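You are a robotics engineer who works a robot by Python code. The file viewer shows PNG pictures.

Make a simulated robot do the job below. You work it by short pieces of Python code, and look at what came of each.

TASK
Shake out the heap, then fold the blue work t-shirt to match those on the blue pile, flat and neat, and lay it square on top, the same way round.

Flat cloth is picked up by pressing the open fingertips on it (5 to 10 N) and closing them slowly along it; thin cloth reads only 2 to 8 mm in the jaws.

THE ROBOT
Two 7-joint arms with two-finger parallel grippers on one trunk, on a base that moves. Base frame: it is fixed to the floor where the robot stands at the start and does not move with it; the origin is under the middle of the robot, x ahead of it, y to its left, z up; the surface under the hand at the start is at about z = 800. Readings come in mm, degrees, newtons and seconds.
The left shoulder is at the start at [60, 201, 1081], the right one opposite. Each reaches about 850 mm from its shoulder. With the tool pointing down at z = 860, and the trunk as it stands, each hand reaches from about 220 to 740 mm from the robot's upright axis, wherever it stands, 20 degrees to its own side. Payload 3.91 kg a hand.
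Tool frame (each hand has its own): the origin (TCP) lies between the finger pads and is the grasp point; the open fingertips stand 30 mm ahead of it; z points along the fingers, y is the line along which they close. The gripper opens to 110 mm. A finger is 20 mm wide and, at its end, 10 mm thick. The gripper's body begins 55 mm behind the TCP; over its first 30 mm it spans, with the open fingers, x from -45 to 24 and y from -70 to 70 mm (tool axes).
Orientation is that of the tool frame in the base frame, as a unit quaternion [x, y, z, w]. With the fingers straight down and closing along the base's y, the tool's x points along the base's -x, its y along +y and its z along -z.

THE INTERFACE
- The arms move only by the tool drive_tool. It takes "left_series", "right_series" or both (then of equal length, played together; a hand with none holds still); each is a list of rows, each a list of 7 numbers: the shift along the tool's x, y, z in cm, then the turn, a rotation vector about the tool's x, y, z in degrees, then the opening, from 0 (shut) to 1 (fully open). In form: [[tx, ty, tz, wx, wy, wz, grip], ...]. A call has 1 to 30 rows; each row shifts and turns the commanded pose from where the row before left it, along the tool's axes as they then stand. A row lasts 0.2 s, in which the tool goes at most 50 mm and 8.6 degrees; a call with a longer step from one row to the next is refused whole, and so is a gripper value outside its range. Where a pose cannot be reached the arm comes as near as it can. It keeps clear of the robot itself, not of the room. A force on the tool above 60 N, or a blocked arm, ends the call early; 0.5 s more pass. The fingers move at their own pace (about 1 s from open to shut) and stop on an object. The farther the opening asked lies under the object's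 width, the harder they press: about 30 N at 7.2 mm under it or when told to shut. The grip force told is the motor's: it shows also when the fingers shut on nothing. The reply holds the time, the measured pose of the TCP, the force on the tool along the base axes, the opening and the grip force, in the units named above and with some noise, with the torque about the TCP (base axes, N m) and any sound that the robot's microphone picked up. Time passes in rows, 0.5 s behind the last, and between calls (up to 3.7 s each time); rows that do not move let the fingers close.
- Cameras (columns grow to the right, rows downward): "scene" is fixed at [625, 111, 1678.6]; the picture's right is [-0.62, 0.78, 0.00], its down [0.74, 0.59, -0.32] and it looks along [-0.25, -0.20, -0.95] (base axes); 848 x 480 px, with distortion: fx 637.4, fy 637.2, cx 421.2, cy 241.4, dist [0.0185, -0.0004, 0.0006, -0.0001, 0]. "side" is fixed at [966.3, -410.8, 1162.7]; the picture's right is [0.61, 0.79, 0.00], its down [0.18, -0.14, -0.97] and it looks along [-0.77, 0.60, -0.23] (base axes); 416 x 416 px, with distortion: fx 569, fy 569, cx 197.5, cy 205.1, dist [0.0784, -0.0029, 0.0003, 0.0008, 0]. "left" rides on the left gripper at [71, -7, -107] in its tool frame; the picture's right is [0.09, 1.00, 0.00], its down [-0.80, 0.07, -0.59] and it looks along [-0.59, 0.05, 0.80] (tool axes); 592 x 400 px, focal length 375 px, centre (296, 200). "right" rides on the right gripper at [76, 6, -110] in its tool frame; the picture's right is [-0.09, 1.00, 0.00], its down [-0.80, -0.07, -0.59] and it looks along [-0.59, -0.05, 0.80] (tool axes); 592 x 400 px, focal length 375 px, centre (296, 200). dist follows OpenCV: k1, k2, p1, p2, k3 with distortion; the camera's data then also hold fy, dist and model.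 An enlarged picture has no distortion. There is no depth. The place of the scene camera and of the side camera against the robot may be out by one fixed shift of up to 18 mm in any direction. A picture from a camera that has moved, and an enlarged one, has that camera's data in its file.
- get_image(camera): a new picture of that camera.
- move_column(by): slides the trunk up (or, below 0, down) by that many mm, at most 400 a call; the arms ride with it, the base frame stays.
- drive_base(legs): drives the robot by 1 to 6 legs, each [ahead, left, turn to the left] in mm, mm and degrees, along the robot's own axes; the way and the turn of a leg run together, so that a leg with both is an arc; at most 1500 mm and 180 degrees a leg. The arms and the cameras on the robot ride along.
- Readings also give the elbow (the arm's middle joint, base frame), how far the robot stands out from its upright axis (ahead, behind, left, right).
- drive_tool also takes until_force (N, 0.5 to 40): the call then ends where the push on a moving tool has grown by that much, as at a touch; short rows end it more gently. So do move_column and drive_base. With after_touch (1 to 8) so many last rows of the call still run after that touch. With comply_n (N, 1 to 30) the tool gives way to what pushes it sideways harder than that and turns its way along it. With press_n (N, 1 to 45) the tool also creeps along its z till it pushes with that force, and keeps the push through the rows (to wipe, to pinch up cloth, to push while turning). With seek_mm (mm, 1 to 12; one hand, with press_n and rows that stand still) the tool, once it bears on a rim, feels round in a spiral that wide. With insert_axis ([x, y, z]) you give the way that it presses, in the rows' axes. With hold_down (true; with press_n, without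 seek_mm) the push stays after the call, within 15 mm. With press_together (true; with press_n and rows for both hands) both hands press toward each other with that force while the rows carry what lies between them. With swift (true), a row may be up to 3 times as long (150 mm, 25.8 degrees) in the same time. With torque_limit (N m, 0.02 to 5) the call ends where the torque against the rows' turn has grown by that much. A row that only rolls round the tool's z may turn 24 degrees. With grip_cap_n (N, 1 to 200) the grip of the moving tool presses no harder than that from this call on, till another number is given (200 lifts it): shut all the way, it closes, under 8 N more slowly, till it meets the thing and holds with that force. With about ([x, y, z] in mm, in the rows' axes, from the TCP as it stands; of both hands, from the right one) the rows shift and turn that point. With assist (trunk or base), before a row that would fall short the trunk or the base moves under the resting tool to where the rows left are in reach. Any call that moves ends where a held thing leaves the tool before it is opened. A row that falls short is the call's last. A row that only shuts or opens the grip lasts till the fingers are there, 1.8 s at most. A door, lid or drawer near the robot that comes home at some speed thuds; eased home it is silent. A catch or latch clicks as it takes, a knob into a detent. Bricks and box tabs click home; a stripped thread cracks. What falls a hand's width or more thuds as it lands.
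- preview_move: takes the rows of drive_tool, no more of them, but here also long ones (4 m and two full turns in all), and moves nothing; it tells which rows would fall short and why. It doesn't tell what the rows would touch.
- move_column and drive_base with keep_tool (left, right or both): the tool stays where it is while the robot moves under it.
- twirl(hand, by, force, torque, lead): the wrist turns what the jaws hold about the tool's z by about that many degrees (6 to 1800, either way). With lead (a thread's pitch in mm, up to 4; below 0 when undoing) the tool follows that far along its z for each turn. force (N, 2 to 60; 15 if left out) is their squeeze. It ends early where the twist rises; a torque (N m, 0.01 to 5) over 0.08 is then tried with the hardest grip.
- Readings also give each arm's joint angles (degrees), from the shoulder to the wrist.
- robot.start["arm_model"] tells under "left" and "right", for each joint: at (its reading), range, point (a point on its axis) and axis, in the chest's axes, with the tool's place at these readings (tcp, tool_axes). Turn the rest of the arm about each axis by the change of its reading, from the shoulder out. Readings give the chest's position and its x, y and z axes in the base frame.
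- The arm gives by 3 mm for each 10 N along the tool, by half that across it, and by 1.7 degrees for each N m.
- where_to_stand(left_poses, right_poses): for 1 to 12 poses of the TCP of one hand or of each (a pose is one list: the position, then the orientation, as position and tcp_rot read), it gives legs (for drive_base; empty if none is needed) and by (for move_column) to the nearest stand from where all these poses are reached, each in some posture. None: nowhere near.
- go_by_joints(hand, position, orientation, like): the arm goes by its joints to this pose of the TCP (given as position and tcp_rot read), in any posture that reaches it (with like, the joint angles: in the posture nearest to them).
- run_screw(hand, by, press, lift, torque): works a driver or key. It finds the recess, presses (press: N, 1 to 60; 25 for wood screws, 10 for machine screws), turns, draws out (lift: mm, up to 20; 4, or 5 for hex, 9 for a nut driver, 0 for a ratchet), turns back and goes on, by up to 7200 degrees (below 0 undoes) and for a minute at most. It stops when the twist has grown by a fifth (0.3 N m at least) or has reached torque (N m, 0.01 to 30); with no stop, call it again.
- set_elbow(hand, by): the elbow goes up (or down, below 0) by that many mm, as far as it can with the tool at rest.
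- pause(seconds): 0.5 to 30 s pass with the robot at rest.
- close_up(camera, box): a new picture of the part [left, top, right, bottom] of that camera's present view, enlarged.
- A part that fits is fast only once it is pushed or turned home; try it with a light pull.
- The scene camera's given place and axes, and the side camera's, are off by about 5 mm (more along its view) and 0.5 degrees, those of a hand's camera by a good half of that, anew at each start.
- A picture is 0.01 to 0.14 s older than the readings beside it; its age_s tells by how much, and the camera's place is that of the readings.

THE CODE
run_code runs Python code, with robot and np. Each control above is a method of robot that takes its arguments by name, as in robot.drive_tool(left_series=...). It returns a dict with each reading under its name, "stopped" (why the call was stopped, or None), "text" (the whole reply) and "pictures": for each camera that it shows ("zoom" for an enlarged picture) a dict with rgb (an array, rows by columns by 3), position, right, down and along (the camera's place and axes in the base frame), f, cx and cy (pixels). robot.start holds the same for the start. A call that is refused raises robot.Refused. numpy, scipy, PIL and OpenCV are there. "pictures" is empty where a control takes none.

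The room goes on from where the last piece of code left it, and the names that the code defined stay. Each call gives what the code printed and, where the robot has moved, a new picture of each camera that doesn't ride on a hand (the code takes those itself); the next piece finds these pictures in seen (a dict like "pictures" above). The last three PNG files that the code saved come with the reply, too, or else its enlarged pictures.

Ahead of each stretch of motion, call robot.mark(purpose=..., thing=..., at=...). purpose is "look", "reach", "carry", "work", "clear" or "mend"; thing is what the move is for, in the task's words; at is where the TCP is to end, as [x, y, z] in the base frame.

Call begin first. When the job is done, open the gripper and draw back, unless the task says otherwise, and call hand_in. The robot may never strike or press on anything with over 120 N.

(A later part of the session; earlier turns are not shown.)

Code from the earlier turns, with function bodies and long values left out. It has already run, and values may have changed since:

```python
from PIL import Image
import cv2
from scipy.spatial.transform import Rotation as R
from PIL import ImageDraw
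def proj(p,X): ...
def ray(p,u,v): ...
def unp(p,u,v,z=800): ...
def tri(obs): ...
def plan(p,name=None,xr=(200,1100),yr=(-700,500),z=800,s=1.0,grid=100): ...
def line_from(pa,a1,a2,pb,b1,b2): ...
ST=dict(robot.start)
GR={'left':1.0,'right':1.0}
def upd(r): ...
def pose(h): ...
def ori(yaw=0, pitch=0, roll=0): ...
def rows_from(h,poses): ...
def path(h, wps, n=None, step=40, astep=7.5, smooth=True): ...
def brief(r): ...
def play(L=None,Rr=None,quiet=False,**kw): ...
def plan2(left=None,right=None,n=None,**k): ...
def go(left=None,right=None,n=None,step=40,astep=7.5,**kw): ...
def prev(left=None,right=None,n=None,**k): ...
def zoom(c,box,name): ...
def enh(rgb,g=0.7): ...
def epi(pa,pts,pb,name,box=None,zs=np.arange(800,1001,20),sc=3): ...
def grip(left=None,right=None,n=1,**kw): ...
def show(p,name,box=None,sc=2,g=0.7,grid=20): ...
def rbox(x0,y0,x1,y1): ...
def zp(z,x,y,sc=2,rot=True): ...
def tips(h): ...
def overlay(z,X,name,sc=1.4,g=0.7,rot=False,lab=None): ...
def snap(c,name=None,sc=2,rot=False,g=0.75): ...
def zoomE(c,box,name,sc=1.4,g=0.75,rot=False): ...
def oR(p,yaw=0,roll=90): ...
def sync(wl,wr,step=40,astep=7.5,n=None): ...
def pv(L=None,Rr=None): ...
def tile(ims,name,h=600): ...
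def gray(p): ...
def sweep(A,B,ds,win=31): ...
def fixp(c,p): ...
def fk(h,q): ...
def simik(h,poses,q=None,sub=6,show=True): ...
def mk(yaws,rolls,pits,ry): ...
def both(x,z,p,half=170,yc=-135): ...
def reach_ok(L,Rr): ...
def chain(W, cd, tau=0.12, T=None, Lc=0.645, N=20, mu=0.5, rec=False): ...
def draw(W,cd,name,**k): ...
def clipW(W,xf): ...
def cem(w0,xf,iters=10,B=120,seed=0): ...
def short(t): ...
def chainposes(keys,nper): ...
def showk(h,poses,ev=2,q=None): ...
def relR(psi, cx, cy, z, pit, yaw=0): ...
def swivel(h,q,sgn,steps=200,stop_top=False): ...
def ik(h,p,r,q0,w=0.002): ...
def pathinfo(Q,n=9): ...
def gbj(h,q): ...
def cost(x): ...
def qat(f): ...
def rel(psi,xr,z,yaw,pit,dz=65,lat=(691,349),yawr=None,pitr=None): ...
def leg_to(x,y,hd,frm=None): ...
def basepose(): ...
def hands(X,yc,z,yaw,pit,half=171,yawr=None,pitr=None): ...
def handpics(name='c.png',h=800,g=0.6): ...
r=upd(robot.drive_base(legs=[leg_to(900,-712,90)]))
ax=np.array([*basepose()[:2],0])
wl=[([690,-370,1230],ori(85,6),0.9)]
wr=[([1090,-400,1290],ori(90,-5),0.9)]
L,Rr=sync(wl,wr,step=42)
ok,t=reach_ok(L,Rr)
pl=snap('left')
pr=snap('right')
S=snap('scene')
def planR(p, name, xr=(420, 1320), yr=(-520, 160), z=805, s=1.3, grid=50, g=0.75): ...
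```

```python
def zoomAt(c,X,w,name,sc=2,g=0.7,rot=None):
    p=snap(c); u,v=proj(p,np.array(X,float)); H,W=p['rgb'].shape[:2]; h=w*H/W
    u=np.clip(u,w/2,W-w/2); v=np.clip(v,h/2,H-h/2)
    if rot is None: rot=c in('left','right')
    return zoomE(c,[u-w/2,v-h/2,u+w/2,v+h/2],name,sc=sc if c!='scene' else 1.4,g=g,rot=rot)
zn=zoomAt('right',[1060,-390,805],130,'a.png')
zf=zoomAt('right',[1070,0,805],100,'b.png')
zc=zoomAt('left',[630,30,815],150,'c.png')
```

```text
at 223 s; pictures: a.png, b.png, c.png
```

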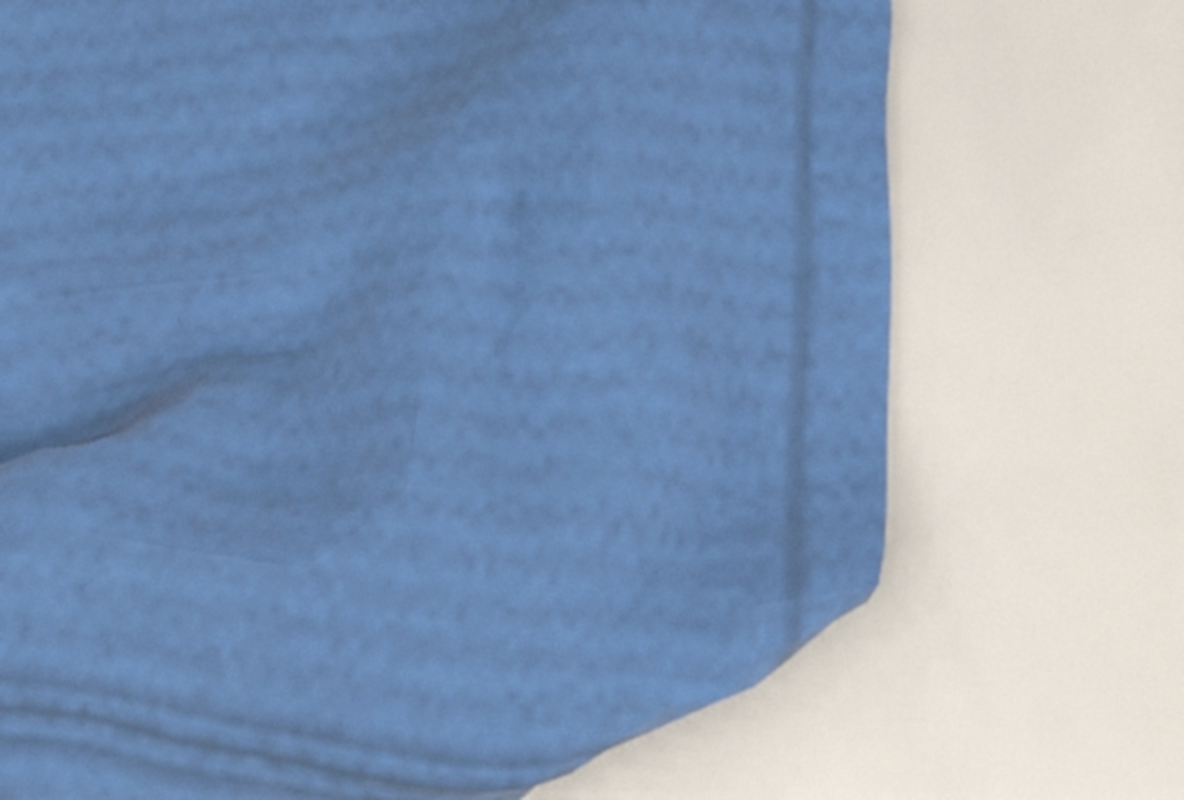

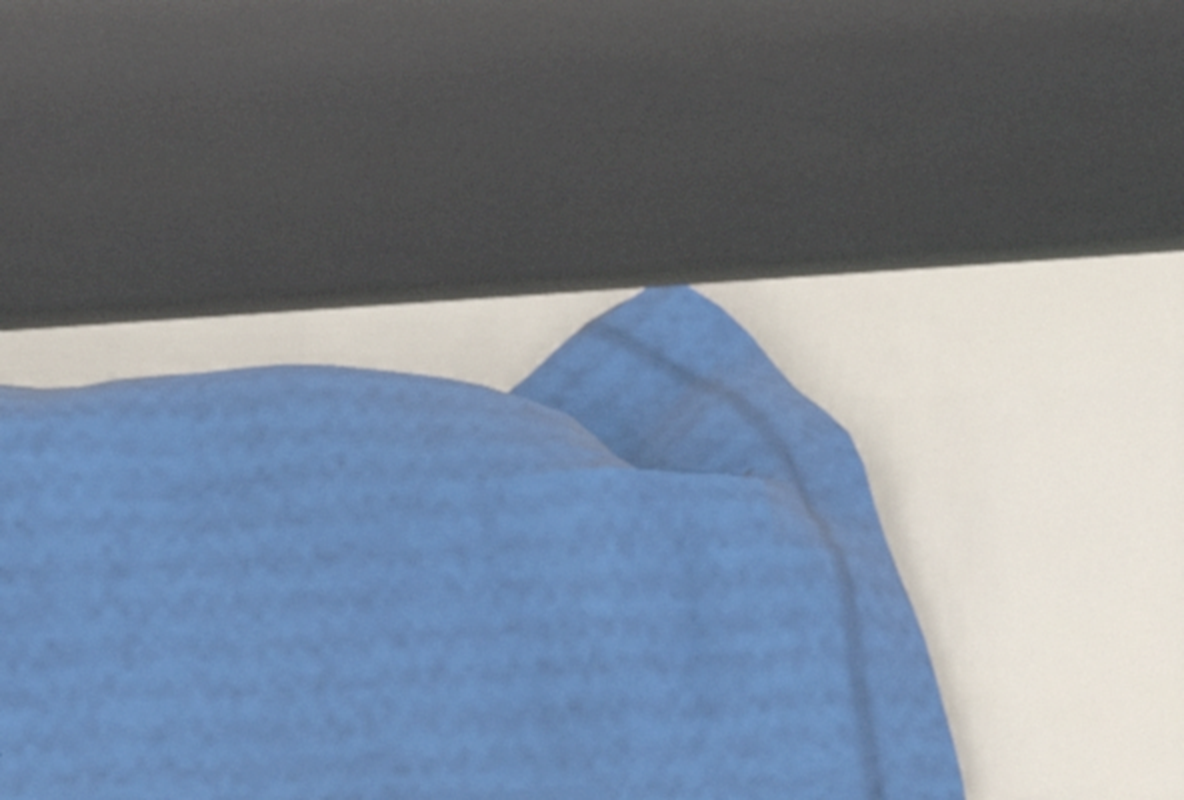

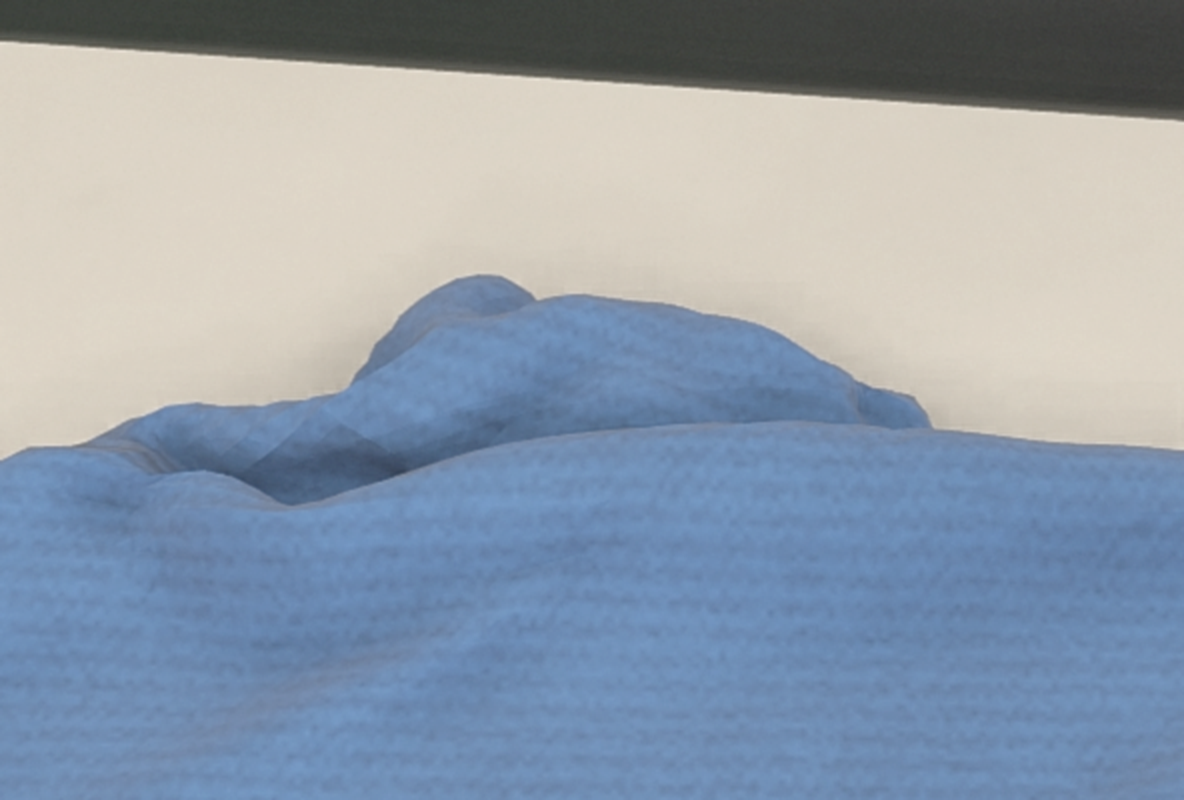

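```python
gl=ori(40,0); gr=ori(180,0)
cl=np.array([671,-417,900.]); cr=np.array([1072,-405,900.])
wl=[([680,-400,1050],ori(55,0),0.5),(cl,gl,0.38)]; wr=[([1080,-405,1080],ori(150,0),0.5),(cr,gr,0.38)]
L,Rr=sync(wl,wr,step=40); ok,t=reach_ok(L,Rr); print(len(L),t)
if ok:
    robot.mark(purpose='reach',thing='blue work t-shirt (near cuff and hem corner)',at=[671,-417,832])
    play(L,Rr)
    pl=snap('left'); pr=snap('right')
    def foot(h,z=803,gap=None):
        p,r=pose(h); g=(gap or ST[h+'_finger_gap'])/2; zz=r.apply([0,0,1]); c=p+zz*(z-p[2])/zz[2]
        return [c+r.apply([sx,sy*(g+t),0]) for sy in(-1,1) for sx in(-10,10) for t in(0,10)]
    overlay(pl,foot('left',806),'a.png',sc=2,rot=True); overlay(pr,foot('right',806),'b.png',sc=2,rot=True)
```

```text
13 every row is in reach
t 226.4 stop=None
 left p=[ 667.9 -415.1  899.5] z=[-0. -0. -1.] y=[-0.64  0.76  0.  ] F=[-0.1, 0.0, -0.1] gap=41.7 j=[47, 44, 44, 137, -89, 48, 21] el=[449.0, -492.0, 1314.0]
 right p=[1070.7 -403.1  899.7] z=[-0. -0. -1.] y=[-0. -1.  0.] F=[0.2, -0.6, -0.2] gap=41.4 j=[0, 38, 2, 136, -73, 22, -16] el=[1187.0, -438.0, 1393.0]
at 226 s; pictures: scene, side, a.png, b.png
```

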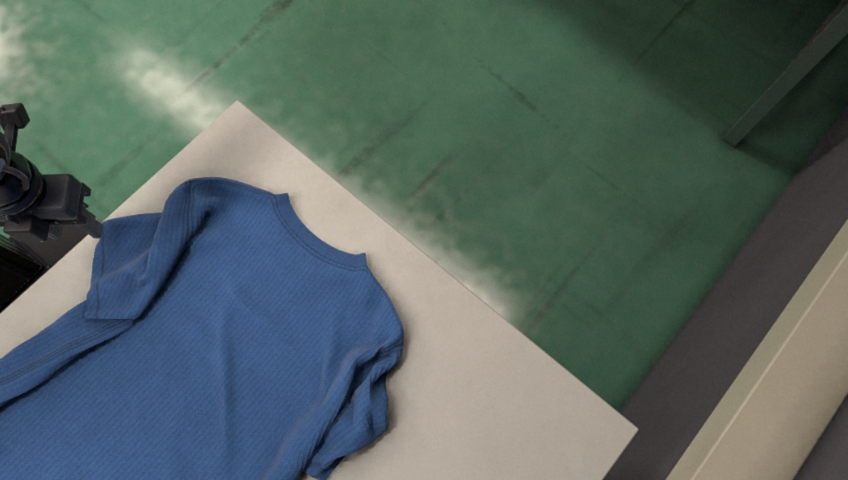

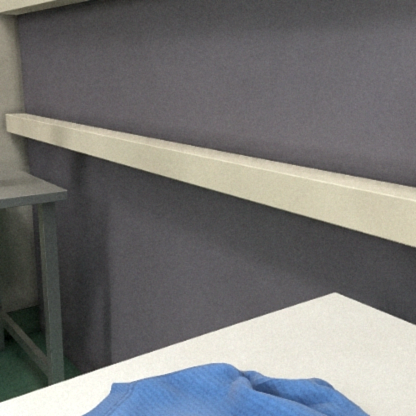

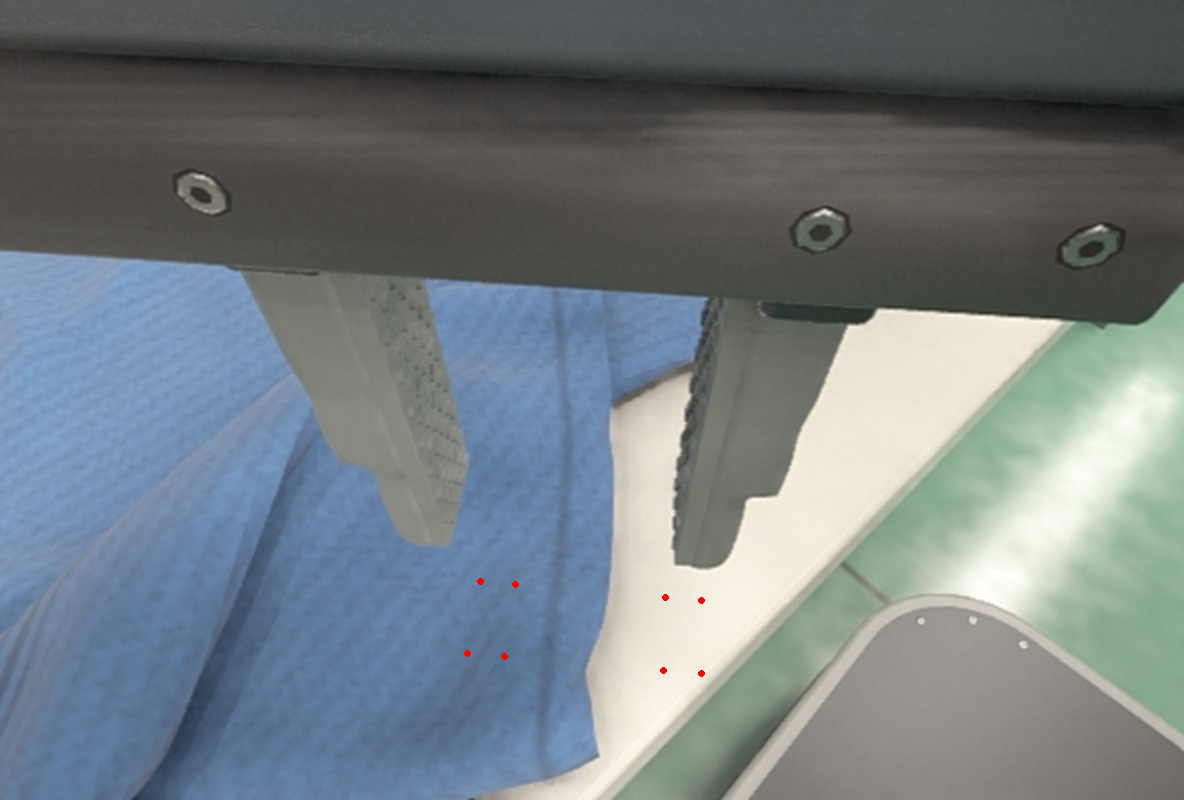

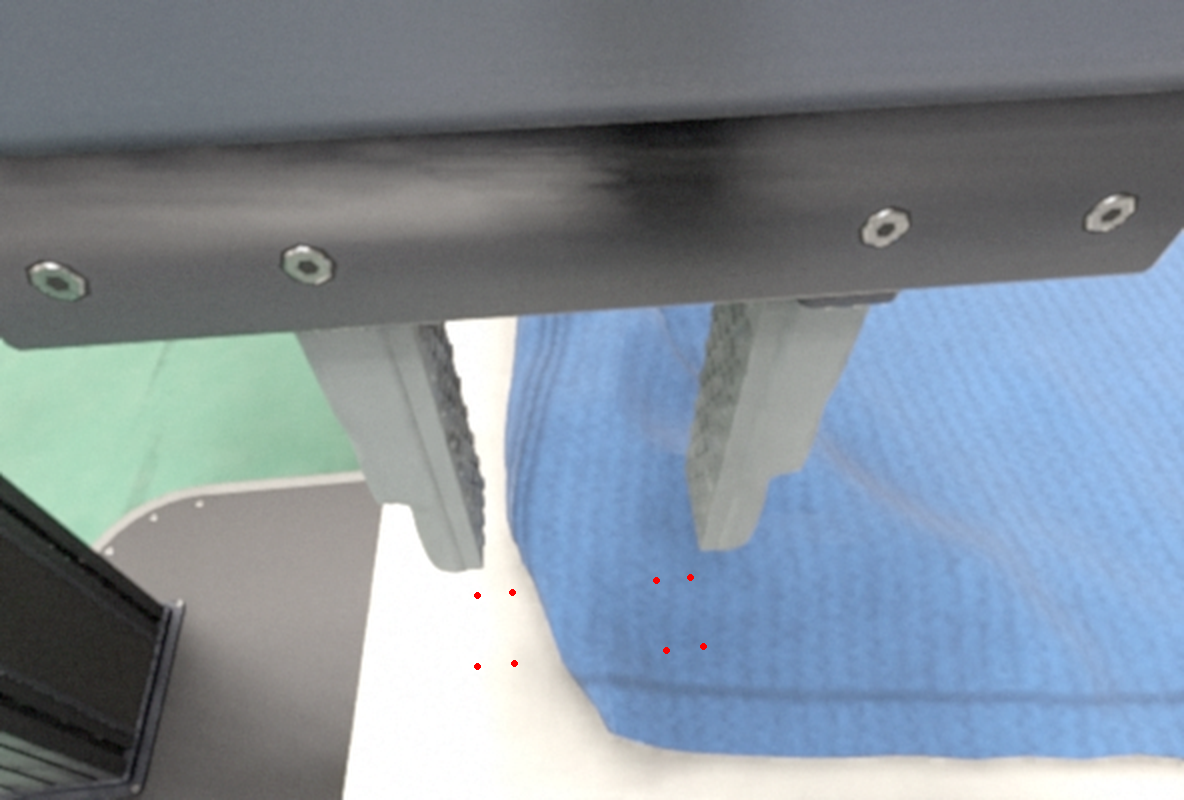

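```python
go(left=[([677,-408,839],gl,0.38)],right=[([1072,-407,839],gr,0.38)],step=25,quiet=True)
def press(hs,n=6,f=7):
    a={h+'_series':[[0,0,0,0,0,0,GR[h]]]*n for h in hs}; r=upd(robot.drive_tool(**a,press_n=f)); brief(r); return r
def pinch(hs,n=7,f=7):
    a={h+'_series':[[0,0,0,0,0,0,float(g)] for g in list(np.linspace(GR[h],0,n+1)[1:])+[0,0]] for h in hs}
    r=upd(robot.drive_tool(**a,press_n=f)); 
    for h in hs: GR[h]=0
    brief(r); return r
r=press(['left','right']); print(r['text'][:600])
```

```text
t 229.7 stop=None
 left p=[ 677.7 -407.9  831.6] z=[-0.01  0.01 -1.  ] y=[-0.64  0.77  0.01] F=[-0.6, -1.0, 7.9] gap=41.4 j=[43, 58, 34, 132, -107, 49, 33] el=[447.0, -443.0, 1243.0]
 right p=[1072.7 -408.   832. ] z=[ 0.    0.01 -1.  ] y=[ 0.01 -1.   -0.01] F=[-0.4, -1.7, 9.6] gap=41.4 j=[2, 53, -2, 133, -113, 20, 21] el=[1173.0, -376.0, 1331.0]
t: 229.7
left_position: [677.7, -407.9, 831.6]
left_tcp_rot: [-0.342, 0.94, 0.005, -0.002]
left_force: [-0.6, -1.0, 7.9]
left_mean force: [-0.12, 0.03, 3.01]
left_torque: [0.08, 0.12, 0.02]
left_finger_gap: 41.4
left_grip_force: 0.0
left_joint angles: [43.0, 58.4, 33.9, 132.4, -106.7, 49.0, 32.7]
left_elbow: [447.0, -443.0, 1243.0]
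right_position: [1072.7, -408.0, 832.0]
right_tcp_rot: [1.0, 0.003, 0.002, -0.005]
right_force: [-0.4, -1.7, 9.6]
right_mean force: [-0.09, -0.88, 2.87]
right_torque: [0.28, 0.08, 0.02]
right_finger_gap: 41.4
right_grip_force: 0.1
right_joint angles: [2.1, 53.2, -1.
at 230 s; pictures: scene, side
```

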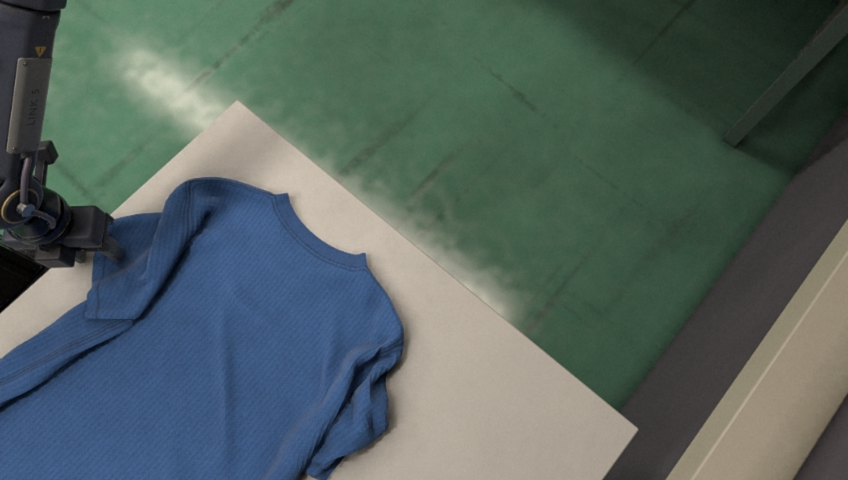

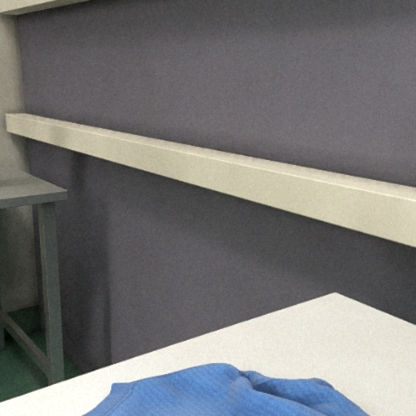

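```python
r=pinch(['left','right'])
pl=snap('left'); pr=snap('right'); tile([enh(pl['rgb'])[::-1,::-1][120:,100:500],enh(pr['rgb'])[::-1,::-1][120:,100:500]],'a.png',h=520)
```

```text
t 234.1 stop=None
 left p=[ 677.7 -408.2  831.9] z=[-0.    0.01 -1.  ] y=[-0.64  0.77  0.01] F=[0.0, 0.9, 7.5] gap=2.5 j=[43, 58, 34, 133, -107, 49, 32] el=[447.0, -444.0, 1244.0]
 right p=[1072.7 -407.6  832.2] z=[ 0.    0.01 -1.  ] y=[ 0.01 -1.   -0.01] F=[-0.4, 0.8, 7.4] gap=2.5 j=[2, 53, -1, 133, -113, 21, 21] el=[1175.0, -376.0, 1330.0]
at 234 s; pictures: scene, side, a.png
```

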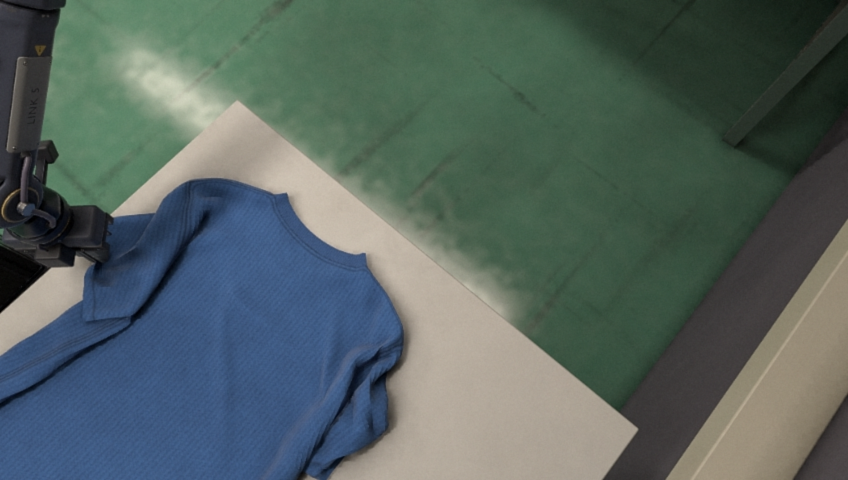

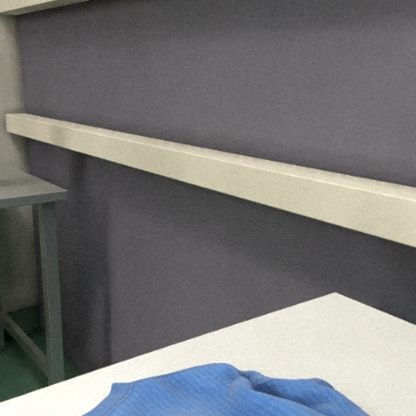

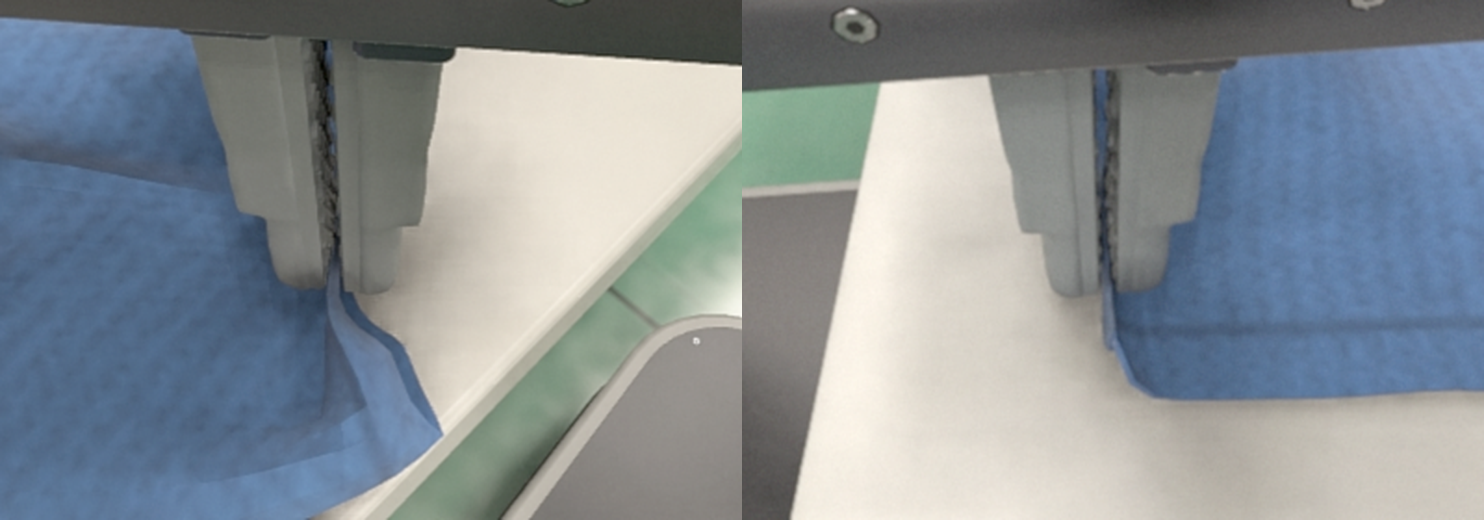

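```python
import inspect
print(pose('left'),pose('right'),GR)
```

```text
(array([ 677.7, -408.2,  831.9]), Rotation.from_matrix(array([[-0.76862068, -0.63969576, -0.00340264],
                            [-0.63969576,  0.76857064,  0.00940729],
                            [-0.00340264,  0.00940729, -0.99994996]]))) (array([1072.7, -407.6,  832.2]), Rotation.from_matrix(array([[ 0.99998   ,  0.00601365,  0.00195788],
                            [ 0.00598565, -0.99988401,  0.01400517],
                            [ 0.00204188, -0.01399317, -0.99990001]]))) {'left': 0, 'right': 0}
at 234 s; pictures: none, as the robot has not moved
```

```python
ps=snap('scene','a.png',sc=1.4)
pl,pr=handpics('c.png')
planR(ps,'b.png',xr=(380,1200),yr=(-520,160),z=805,s=1.4)
print(ST.keys())
```

```text
dict_keys(['stopped', 'text', 't', 'left_position', 'left_tcp_rot', 'left_force', 'left_torque', 'left_finger_gap', 'left_grip_force', 'left_joint angles', 'left_elbow', 'right_position', 'right_tcp_rot', 'right_force', 'right_torque', 'right_finger_gap', 'right_grip_force', 'right_joint angles', 'right_elbow', 'trunk travel left (down, up)', 'robot x, y, heading', 'stands out', 'chest position', 'chest axes', 'pictures', 'arm_model', "right joints allow a turn about the tool's z of", 'left_mean force', 'right_mean force', "left joints allow a turn about the tool's z of", 'right hand out of reach, approached as far as the arm can', 'cut short'])
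at 234 s; pictures: a.png, c.png, b.png
```

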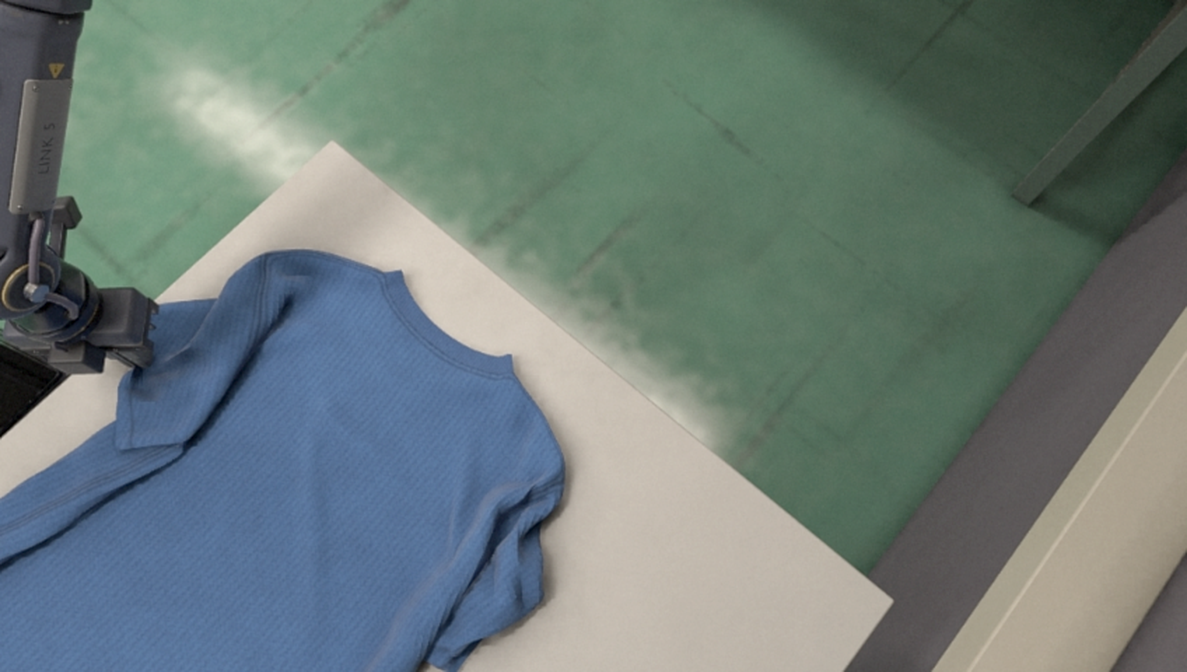

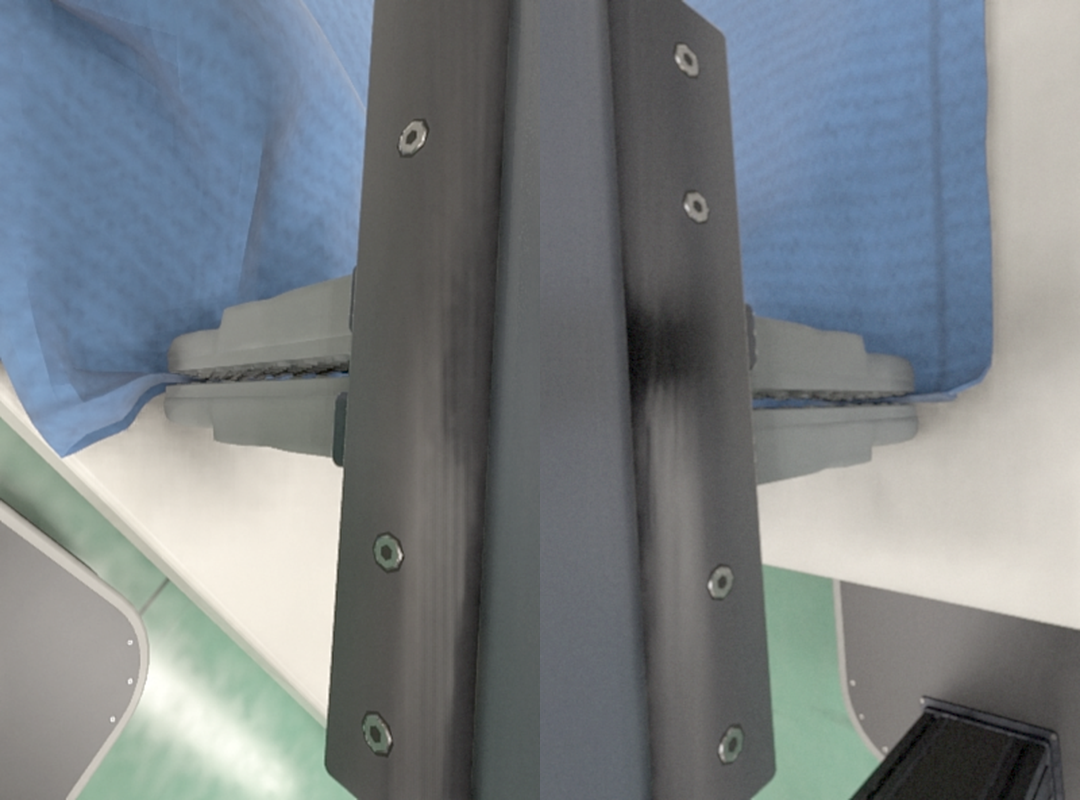

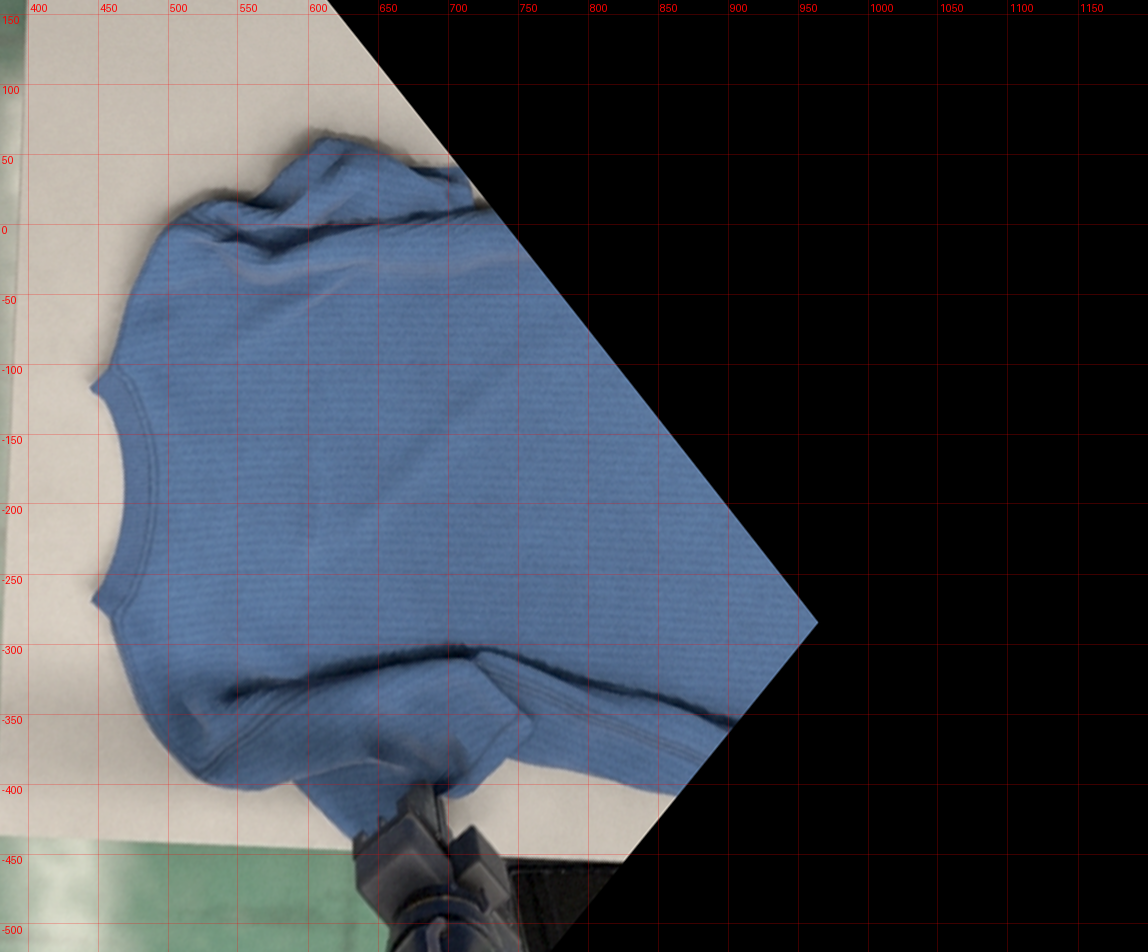

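```python
def tipw(t,r,g=0): return (np.array(t,float)-r.apply([0,0,30]),r,g)
ax=np.array([*basepose()[:2],0.]) if 'ax' not in globals() else ax
print(ax,basepose())
WL1=[tipw((670,-418,850),ori(36,0,0)),tipw((652,-420,930),ori(25,0,0)),tipw((643,-385,985),ori(12,0,-3)),tipw((642,-333,1005),ori(0,0,-6))]
WR1=[tipw((1073,-403,820),ori(180,0,0)),tipw((1073,-385,845),ori(180,0,0)),tipw((1073,-360,862),ori(180,0,3)),tipw((1073,-333,868),ori(180,0,6))]
print(ori(180,0,6).apply([0,0,1]), ori(0,0,-6).apply([0,0,1]))
def orr(yaw,tilt): # yaw about z first, then tilt about the room x (tilt>0: fingers toward -y)
    return R.from_euler('x',-tilt,degrees=True)*ori(yaw)
print(orr(-28,35).apply([0,0,1]))
WL2=[tipw((642,-255,990),orr(-8,13)),tipw((642,-188,945),orr(-16,20)),tipw((642,-145,882),orr(-23,26)),tipw((642,-131,820),orr(-28,30))]
WR2=[tipw((1073,-308,862),orr(180,14)),tipw((1073,-287,848),orr(180,22)),tipw((1073,-274,830),orr(180,29)),tipw((1073,-270,816),orr(180,35))]
L,Rr=sync(WL1+WL2,WR1+WR2,step=30); print(len(L)); print(reach_ok(L,Rr))
showk('left',L); print(); showk('right',Rr);
```

```text
[ 894.  -706.9    0. ] (895.8, -707.3, np.float64(90.55002258704695))
[-1.28010448e-17 -1.04528463e-01 -9.94521895e-01] [ 0.         -0.10452846 -0.9945219 ]
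[ 0.         -0.57357644 -0.81915204]
19
(True, 'every row is in reach')
[ 45  45  40 137 -92  46  18] el [-442  224 1310] tcp [-226  289  890]
[ 51  31  50 138 -72  46  -6] el [-429  164 1368] tcp [-239  287  948]
[ 57  26  61 130 -54  55 -33] el [-422  134 1387] tcp [-249  313  999]
[ 53  31  63 117 -51  69 -49] el [-432  161 1367] tcp [-252  361 1029]
[ 43  42  59 102 -53  79 -58] el [-434  219 1326] tcp [-252  419 1027]
[ 35  53  54  86 -55  88 -68] el [-419  274 1283] tcp [-252  475 1009]
[ 28  63  51  68 -58  95 -79] el [-389  321 1236] tcp [-252  525  976]
[ 22  75  48  49 -61 100 -92] el [-350  357 1185] tcp [-252  561  929]
[  16   87   45   27  -64  104 -107] el [-296  380 1129] tcp [-252  584  875]

[ -5  49  -7 133 -96  14   6] el [ 256  314 1360] tcp [179 306 853]
[ -3  45  -4 131 -77  18 -13] el [ 271  299 1374] tcp [179 319 871]
[  4  42   5 126 -62  27 -30] el [ 302  289 1372] tcp [179 341 887]
[  9  43  12 119 -53  36 -40] el [ 319  291 1362] tcp [179 369 896]
[ 12  47  15 110 -46  45 -48] el [ 326  305 1342] tcp [179 392 894]
[ 13  52  17 101 -42  54 -54] el [ 327  322 1318] tcp [179 412 888]
[ 13  58  17  92 -39  62 -58] el [ 323  340 1290] tcp [179 430 877]
[ 13  64  17  84 -36  69 -62] el [ 316  356 1261] tcp [179 442 862]
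[ 13  69  17  75 -35  76 -65] el [ 307  370 1232] tcp [179 451 848]
at 234 s; pictures: scene, side
```

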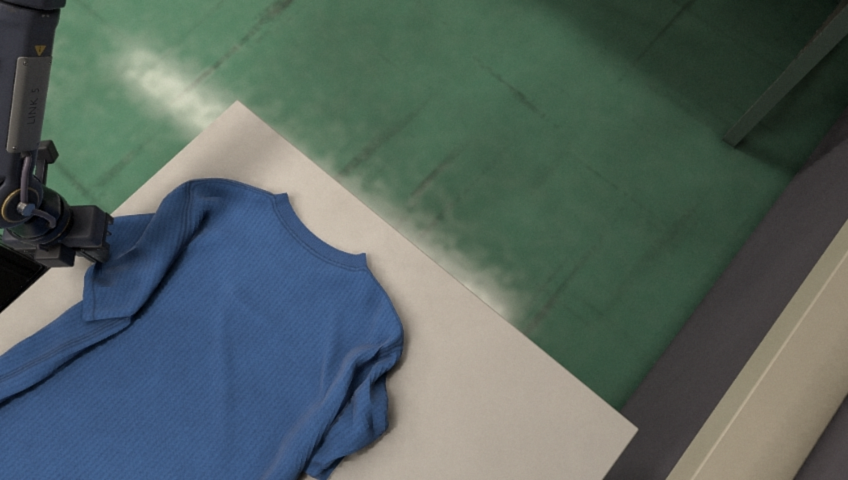

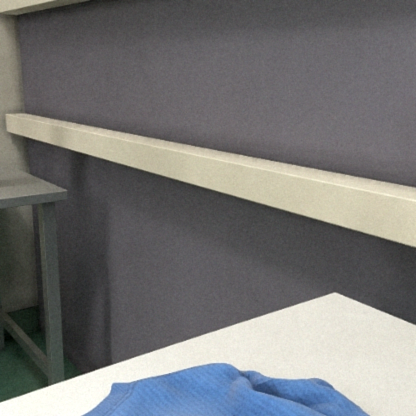

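```python
robot.mark(purpose='work',thing='blue work t-shirt',at=[642,-120,847])
L,Rr=sync(WL1,WR1,step=26); print(len(L))
r=play(L,Rr)
ps=snap('scene','a.png',sc=1.4)
pl,pr=handpics('c.png')
```

```text
10
t 237.0 stop=None
 left p=[ 641.3 -328.5 1032.2] z=[ 0.01 -0.11 -0.99] y=[-0.    0.99 -0.11] F=[-0.1, 0.2, -0.1] gap=2.2 j=[50, 34, 62, 113, -51, 72, -53] el=[461.0, -533.0, 1358.0]
 right p=[1072.9 -329.5  895.1] z=[ 0.   -0.12 -0.99] y=[-0.   -0.99  0.12] F=[0.2, -0.7, -0.1] gap=2.5 j=[9, 44, 12, 116, -50, 38, -43] el=[1213.0, -413.0, 1358.0]
at 238 s; pictures: scene, side, a.png, c.png
```

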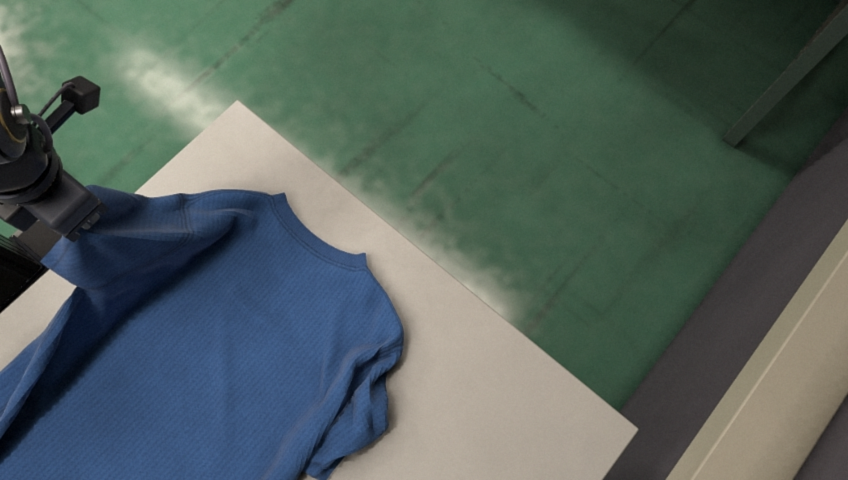

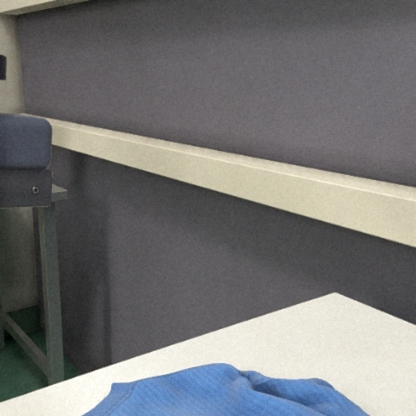

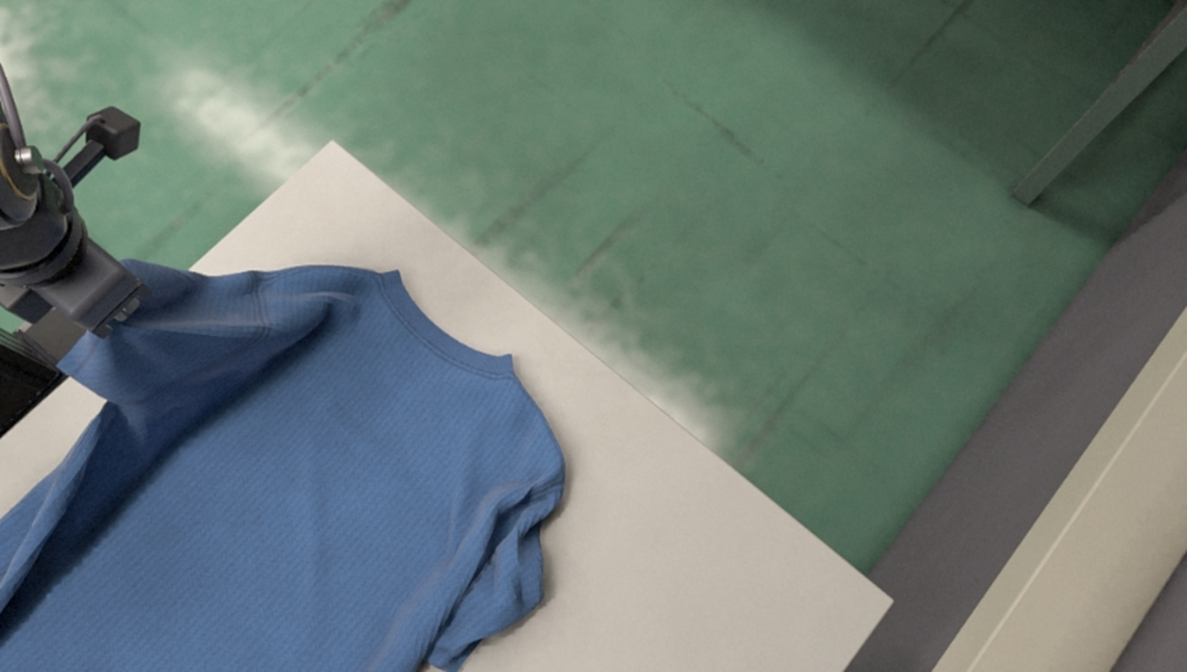

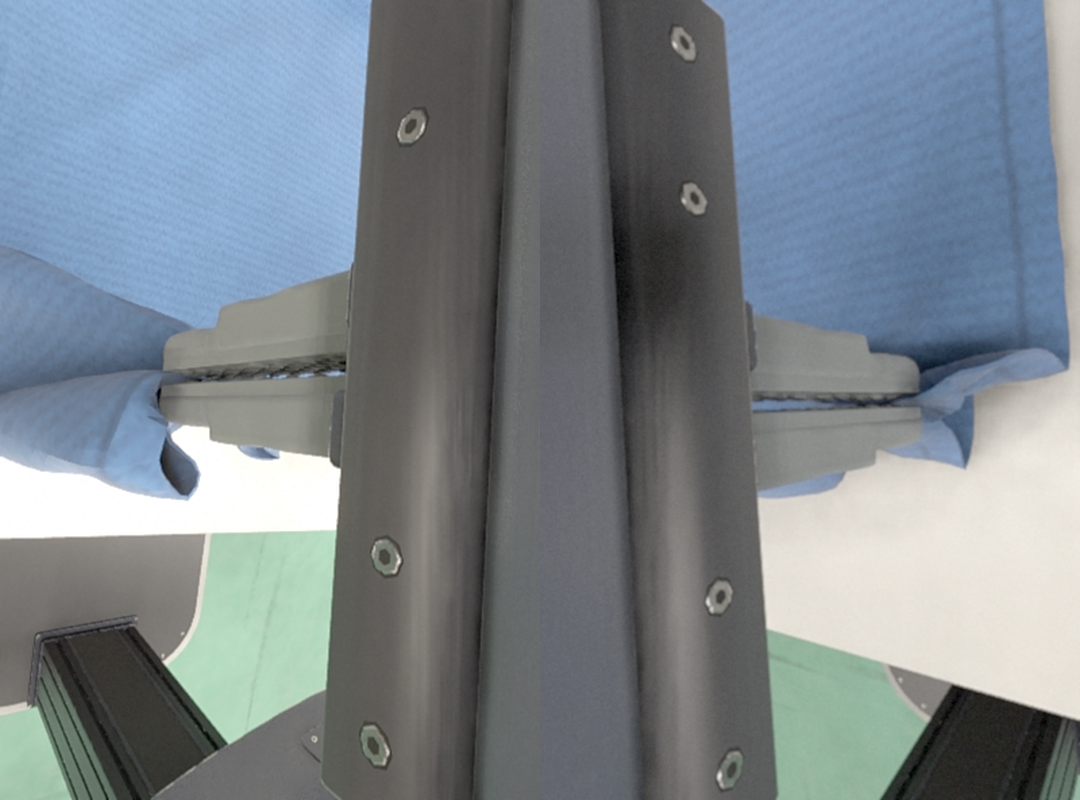

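```python
planR(ps,'a.png',xr=(380,1000),yr=(-520,160),z=805,s=1.4)
planR(pr,'b.png',xr=(900,1250),yr=(-480,-150),z=805,s=2.6,grid=25,g=0.6)
planR(pl,'c.png',xr=(450,900),yr=(-500,0),z=805,s=2,grid=25,g=0.9)
```

```text
at 238 s; pictures: a.png, b.png, c.png
```

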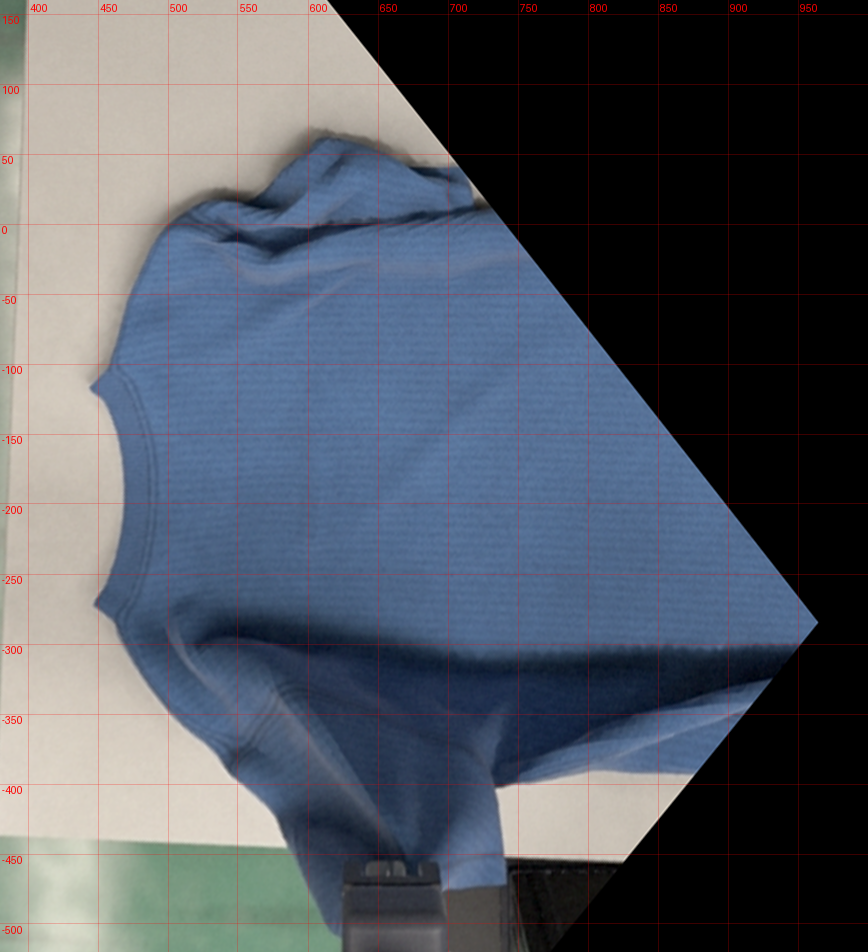

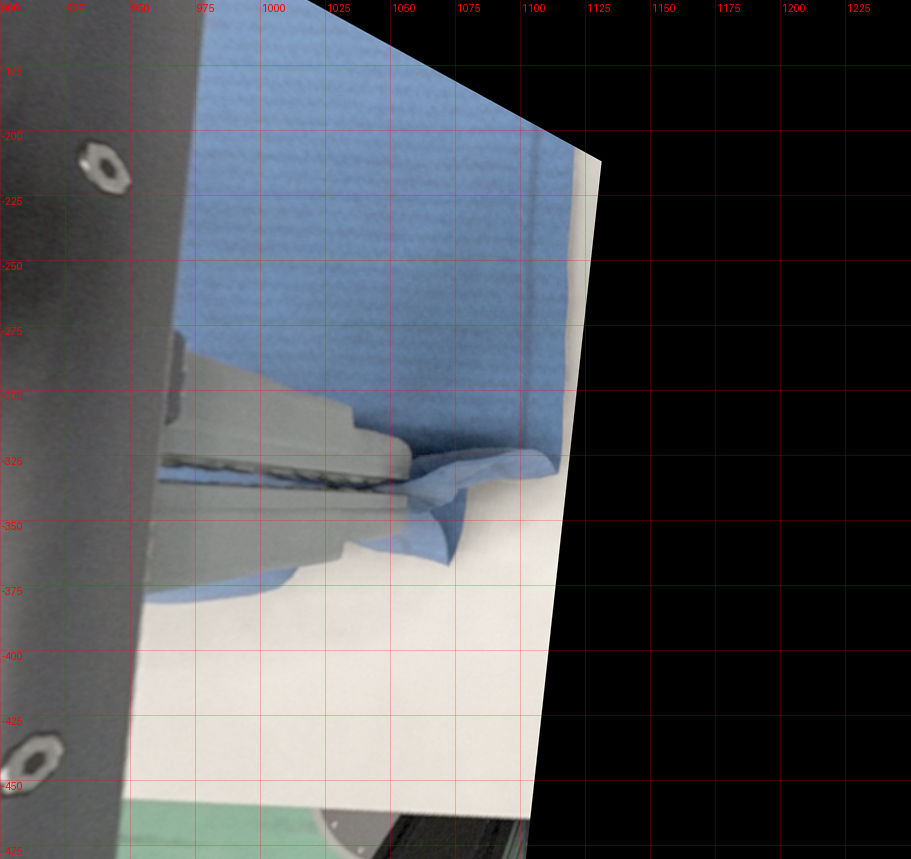

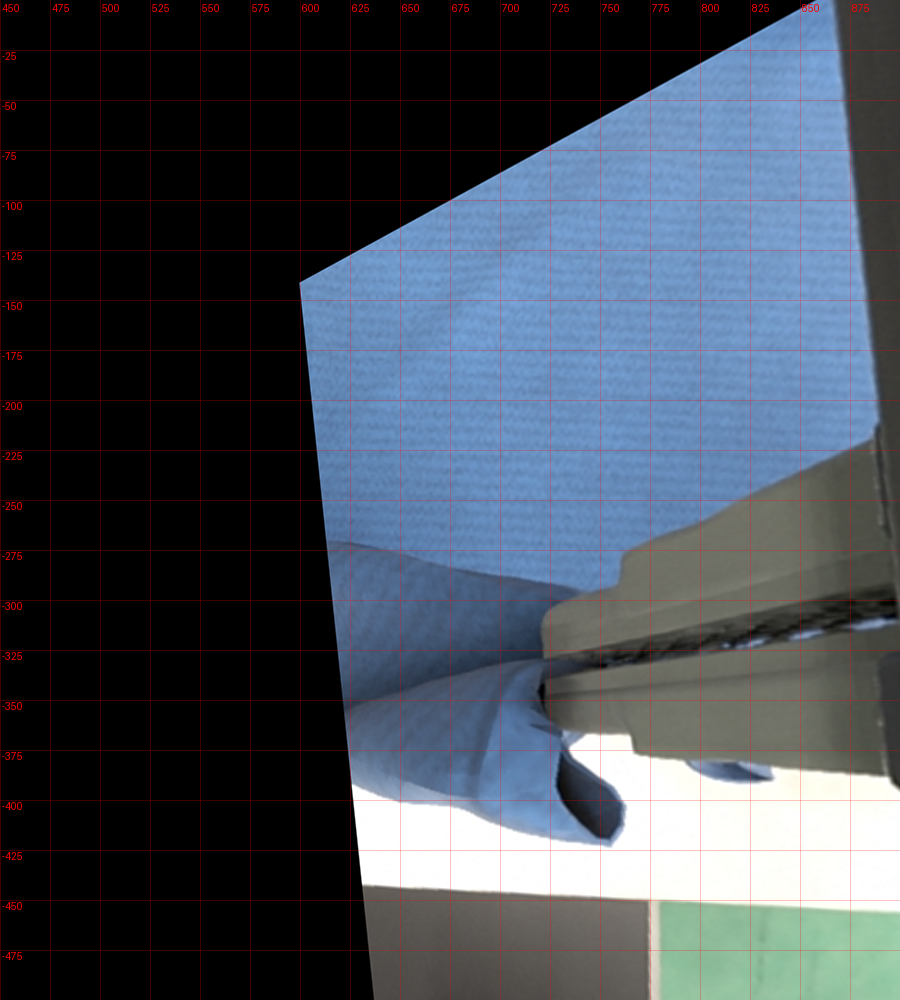

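```python
WL2=[tipw((641,-255,992),orr(-8,12)),tipw((639,-188,947),orr(-16,17)),tipw((638,-146,885),orr(-23,21)),tipw((638,-133,835),orr(-28,24))]
WR2=[tipw((1074,-308,862),orr(180,14)),tipw((1075,-287,848),orr(180,22)),tipw((1076,-274,832),orr(180,29)),tipw((1076,-270,821),orr(180,35))]
L,Rr=sync(WL2,WR2,step=26); print(len(L)); print(reach_ok(L,Rr))
r=play(L,Rr)
ps=snap('scene'); planR(ps,'a.png',xr=(380,1000),yr=(-520,160),z=808,s=1.4)
pl,pr=handpics('c.png')
```

```text
12
(True, 'every row is in reach')
t 241.1 stop=None
 left p=[ 637.6 -120.6  862.8] z=[-0.01 -0.41 -0.91] y=[ 0.46  0.81 -0.36] F=[-0.2, -0.1, -0.1] gap=2.5 j=[19, 84, 44, 36, -63, 97, -106] el=[577.0, -334.0, 1138.9]
 right p=[1076.8 -251.2  845.2] z=[ 0.   -0.57 -0.82] y=[-0.   -0.82  0.57] F=[0.5, -0.9, 0.2] gap=2.5 j=[13, 71, 16, 72, -33, 79, -67] el=[1198.0, -335.0, 1225.0]
at 241 s; pictures: scene, side, a.png, c.png
```

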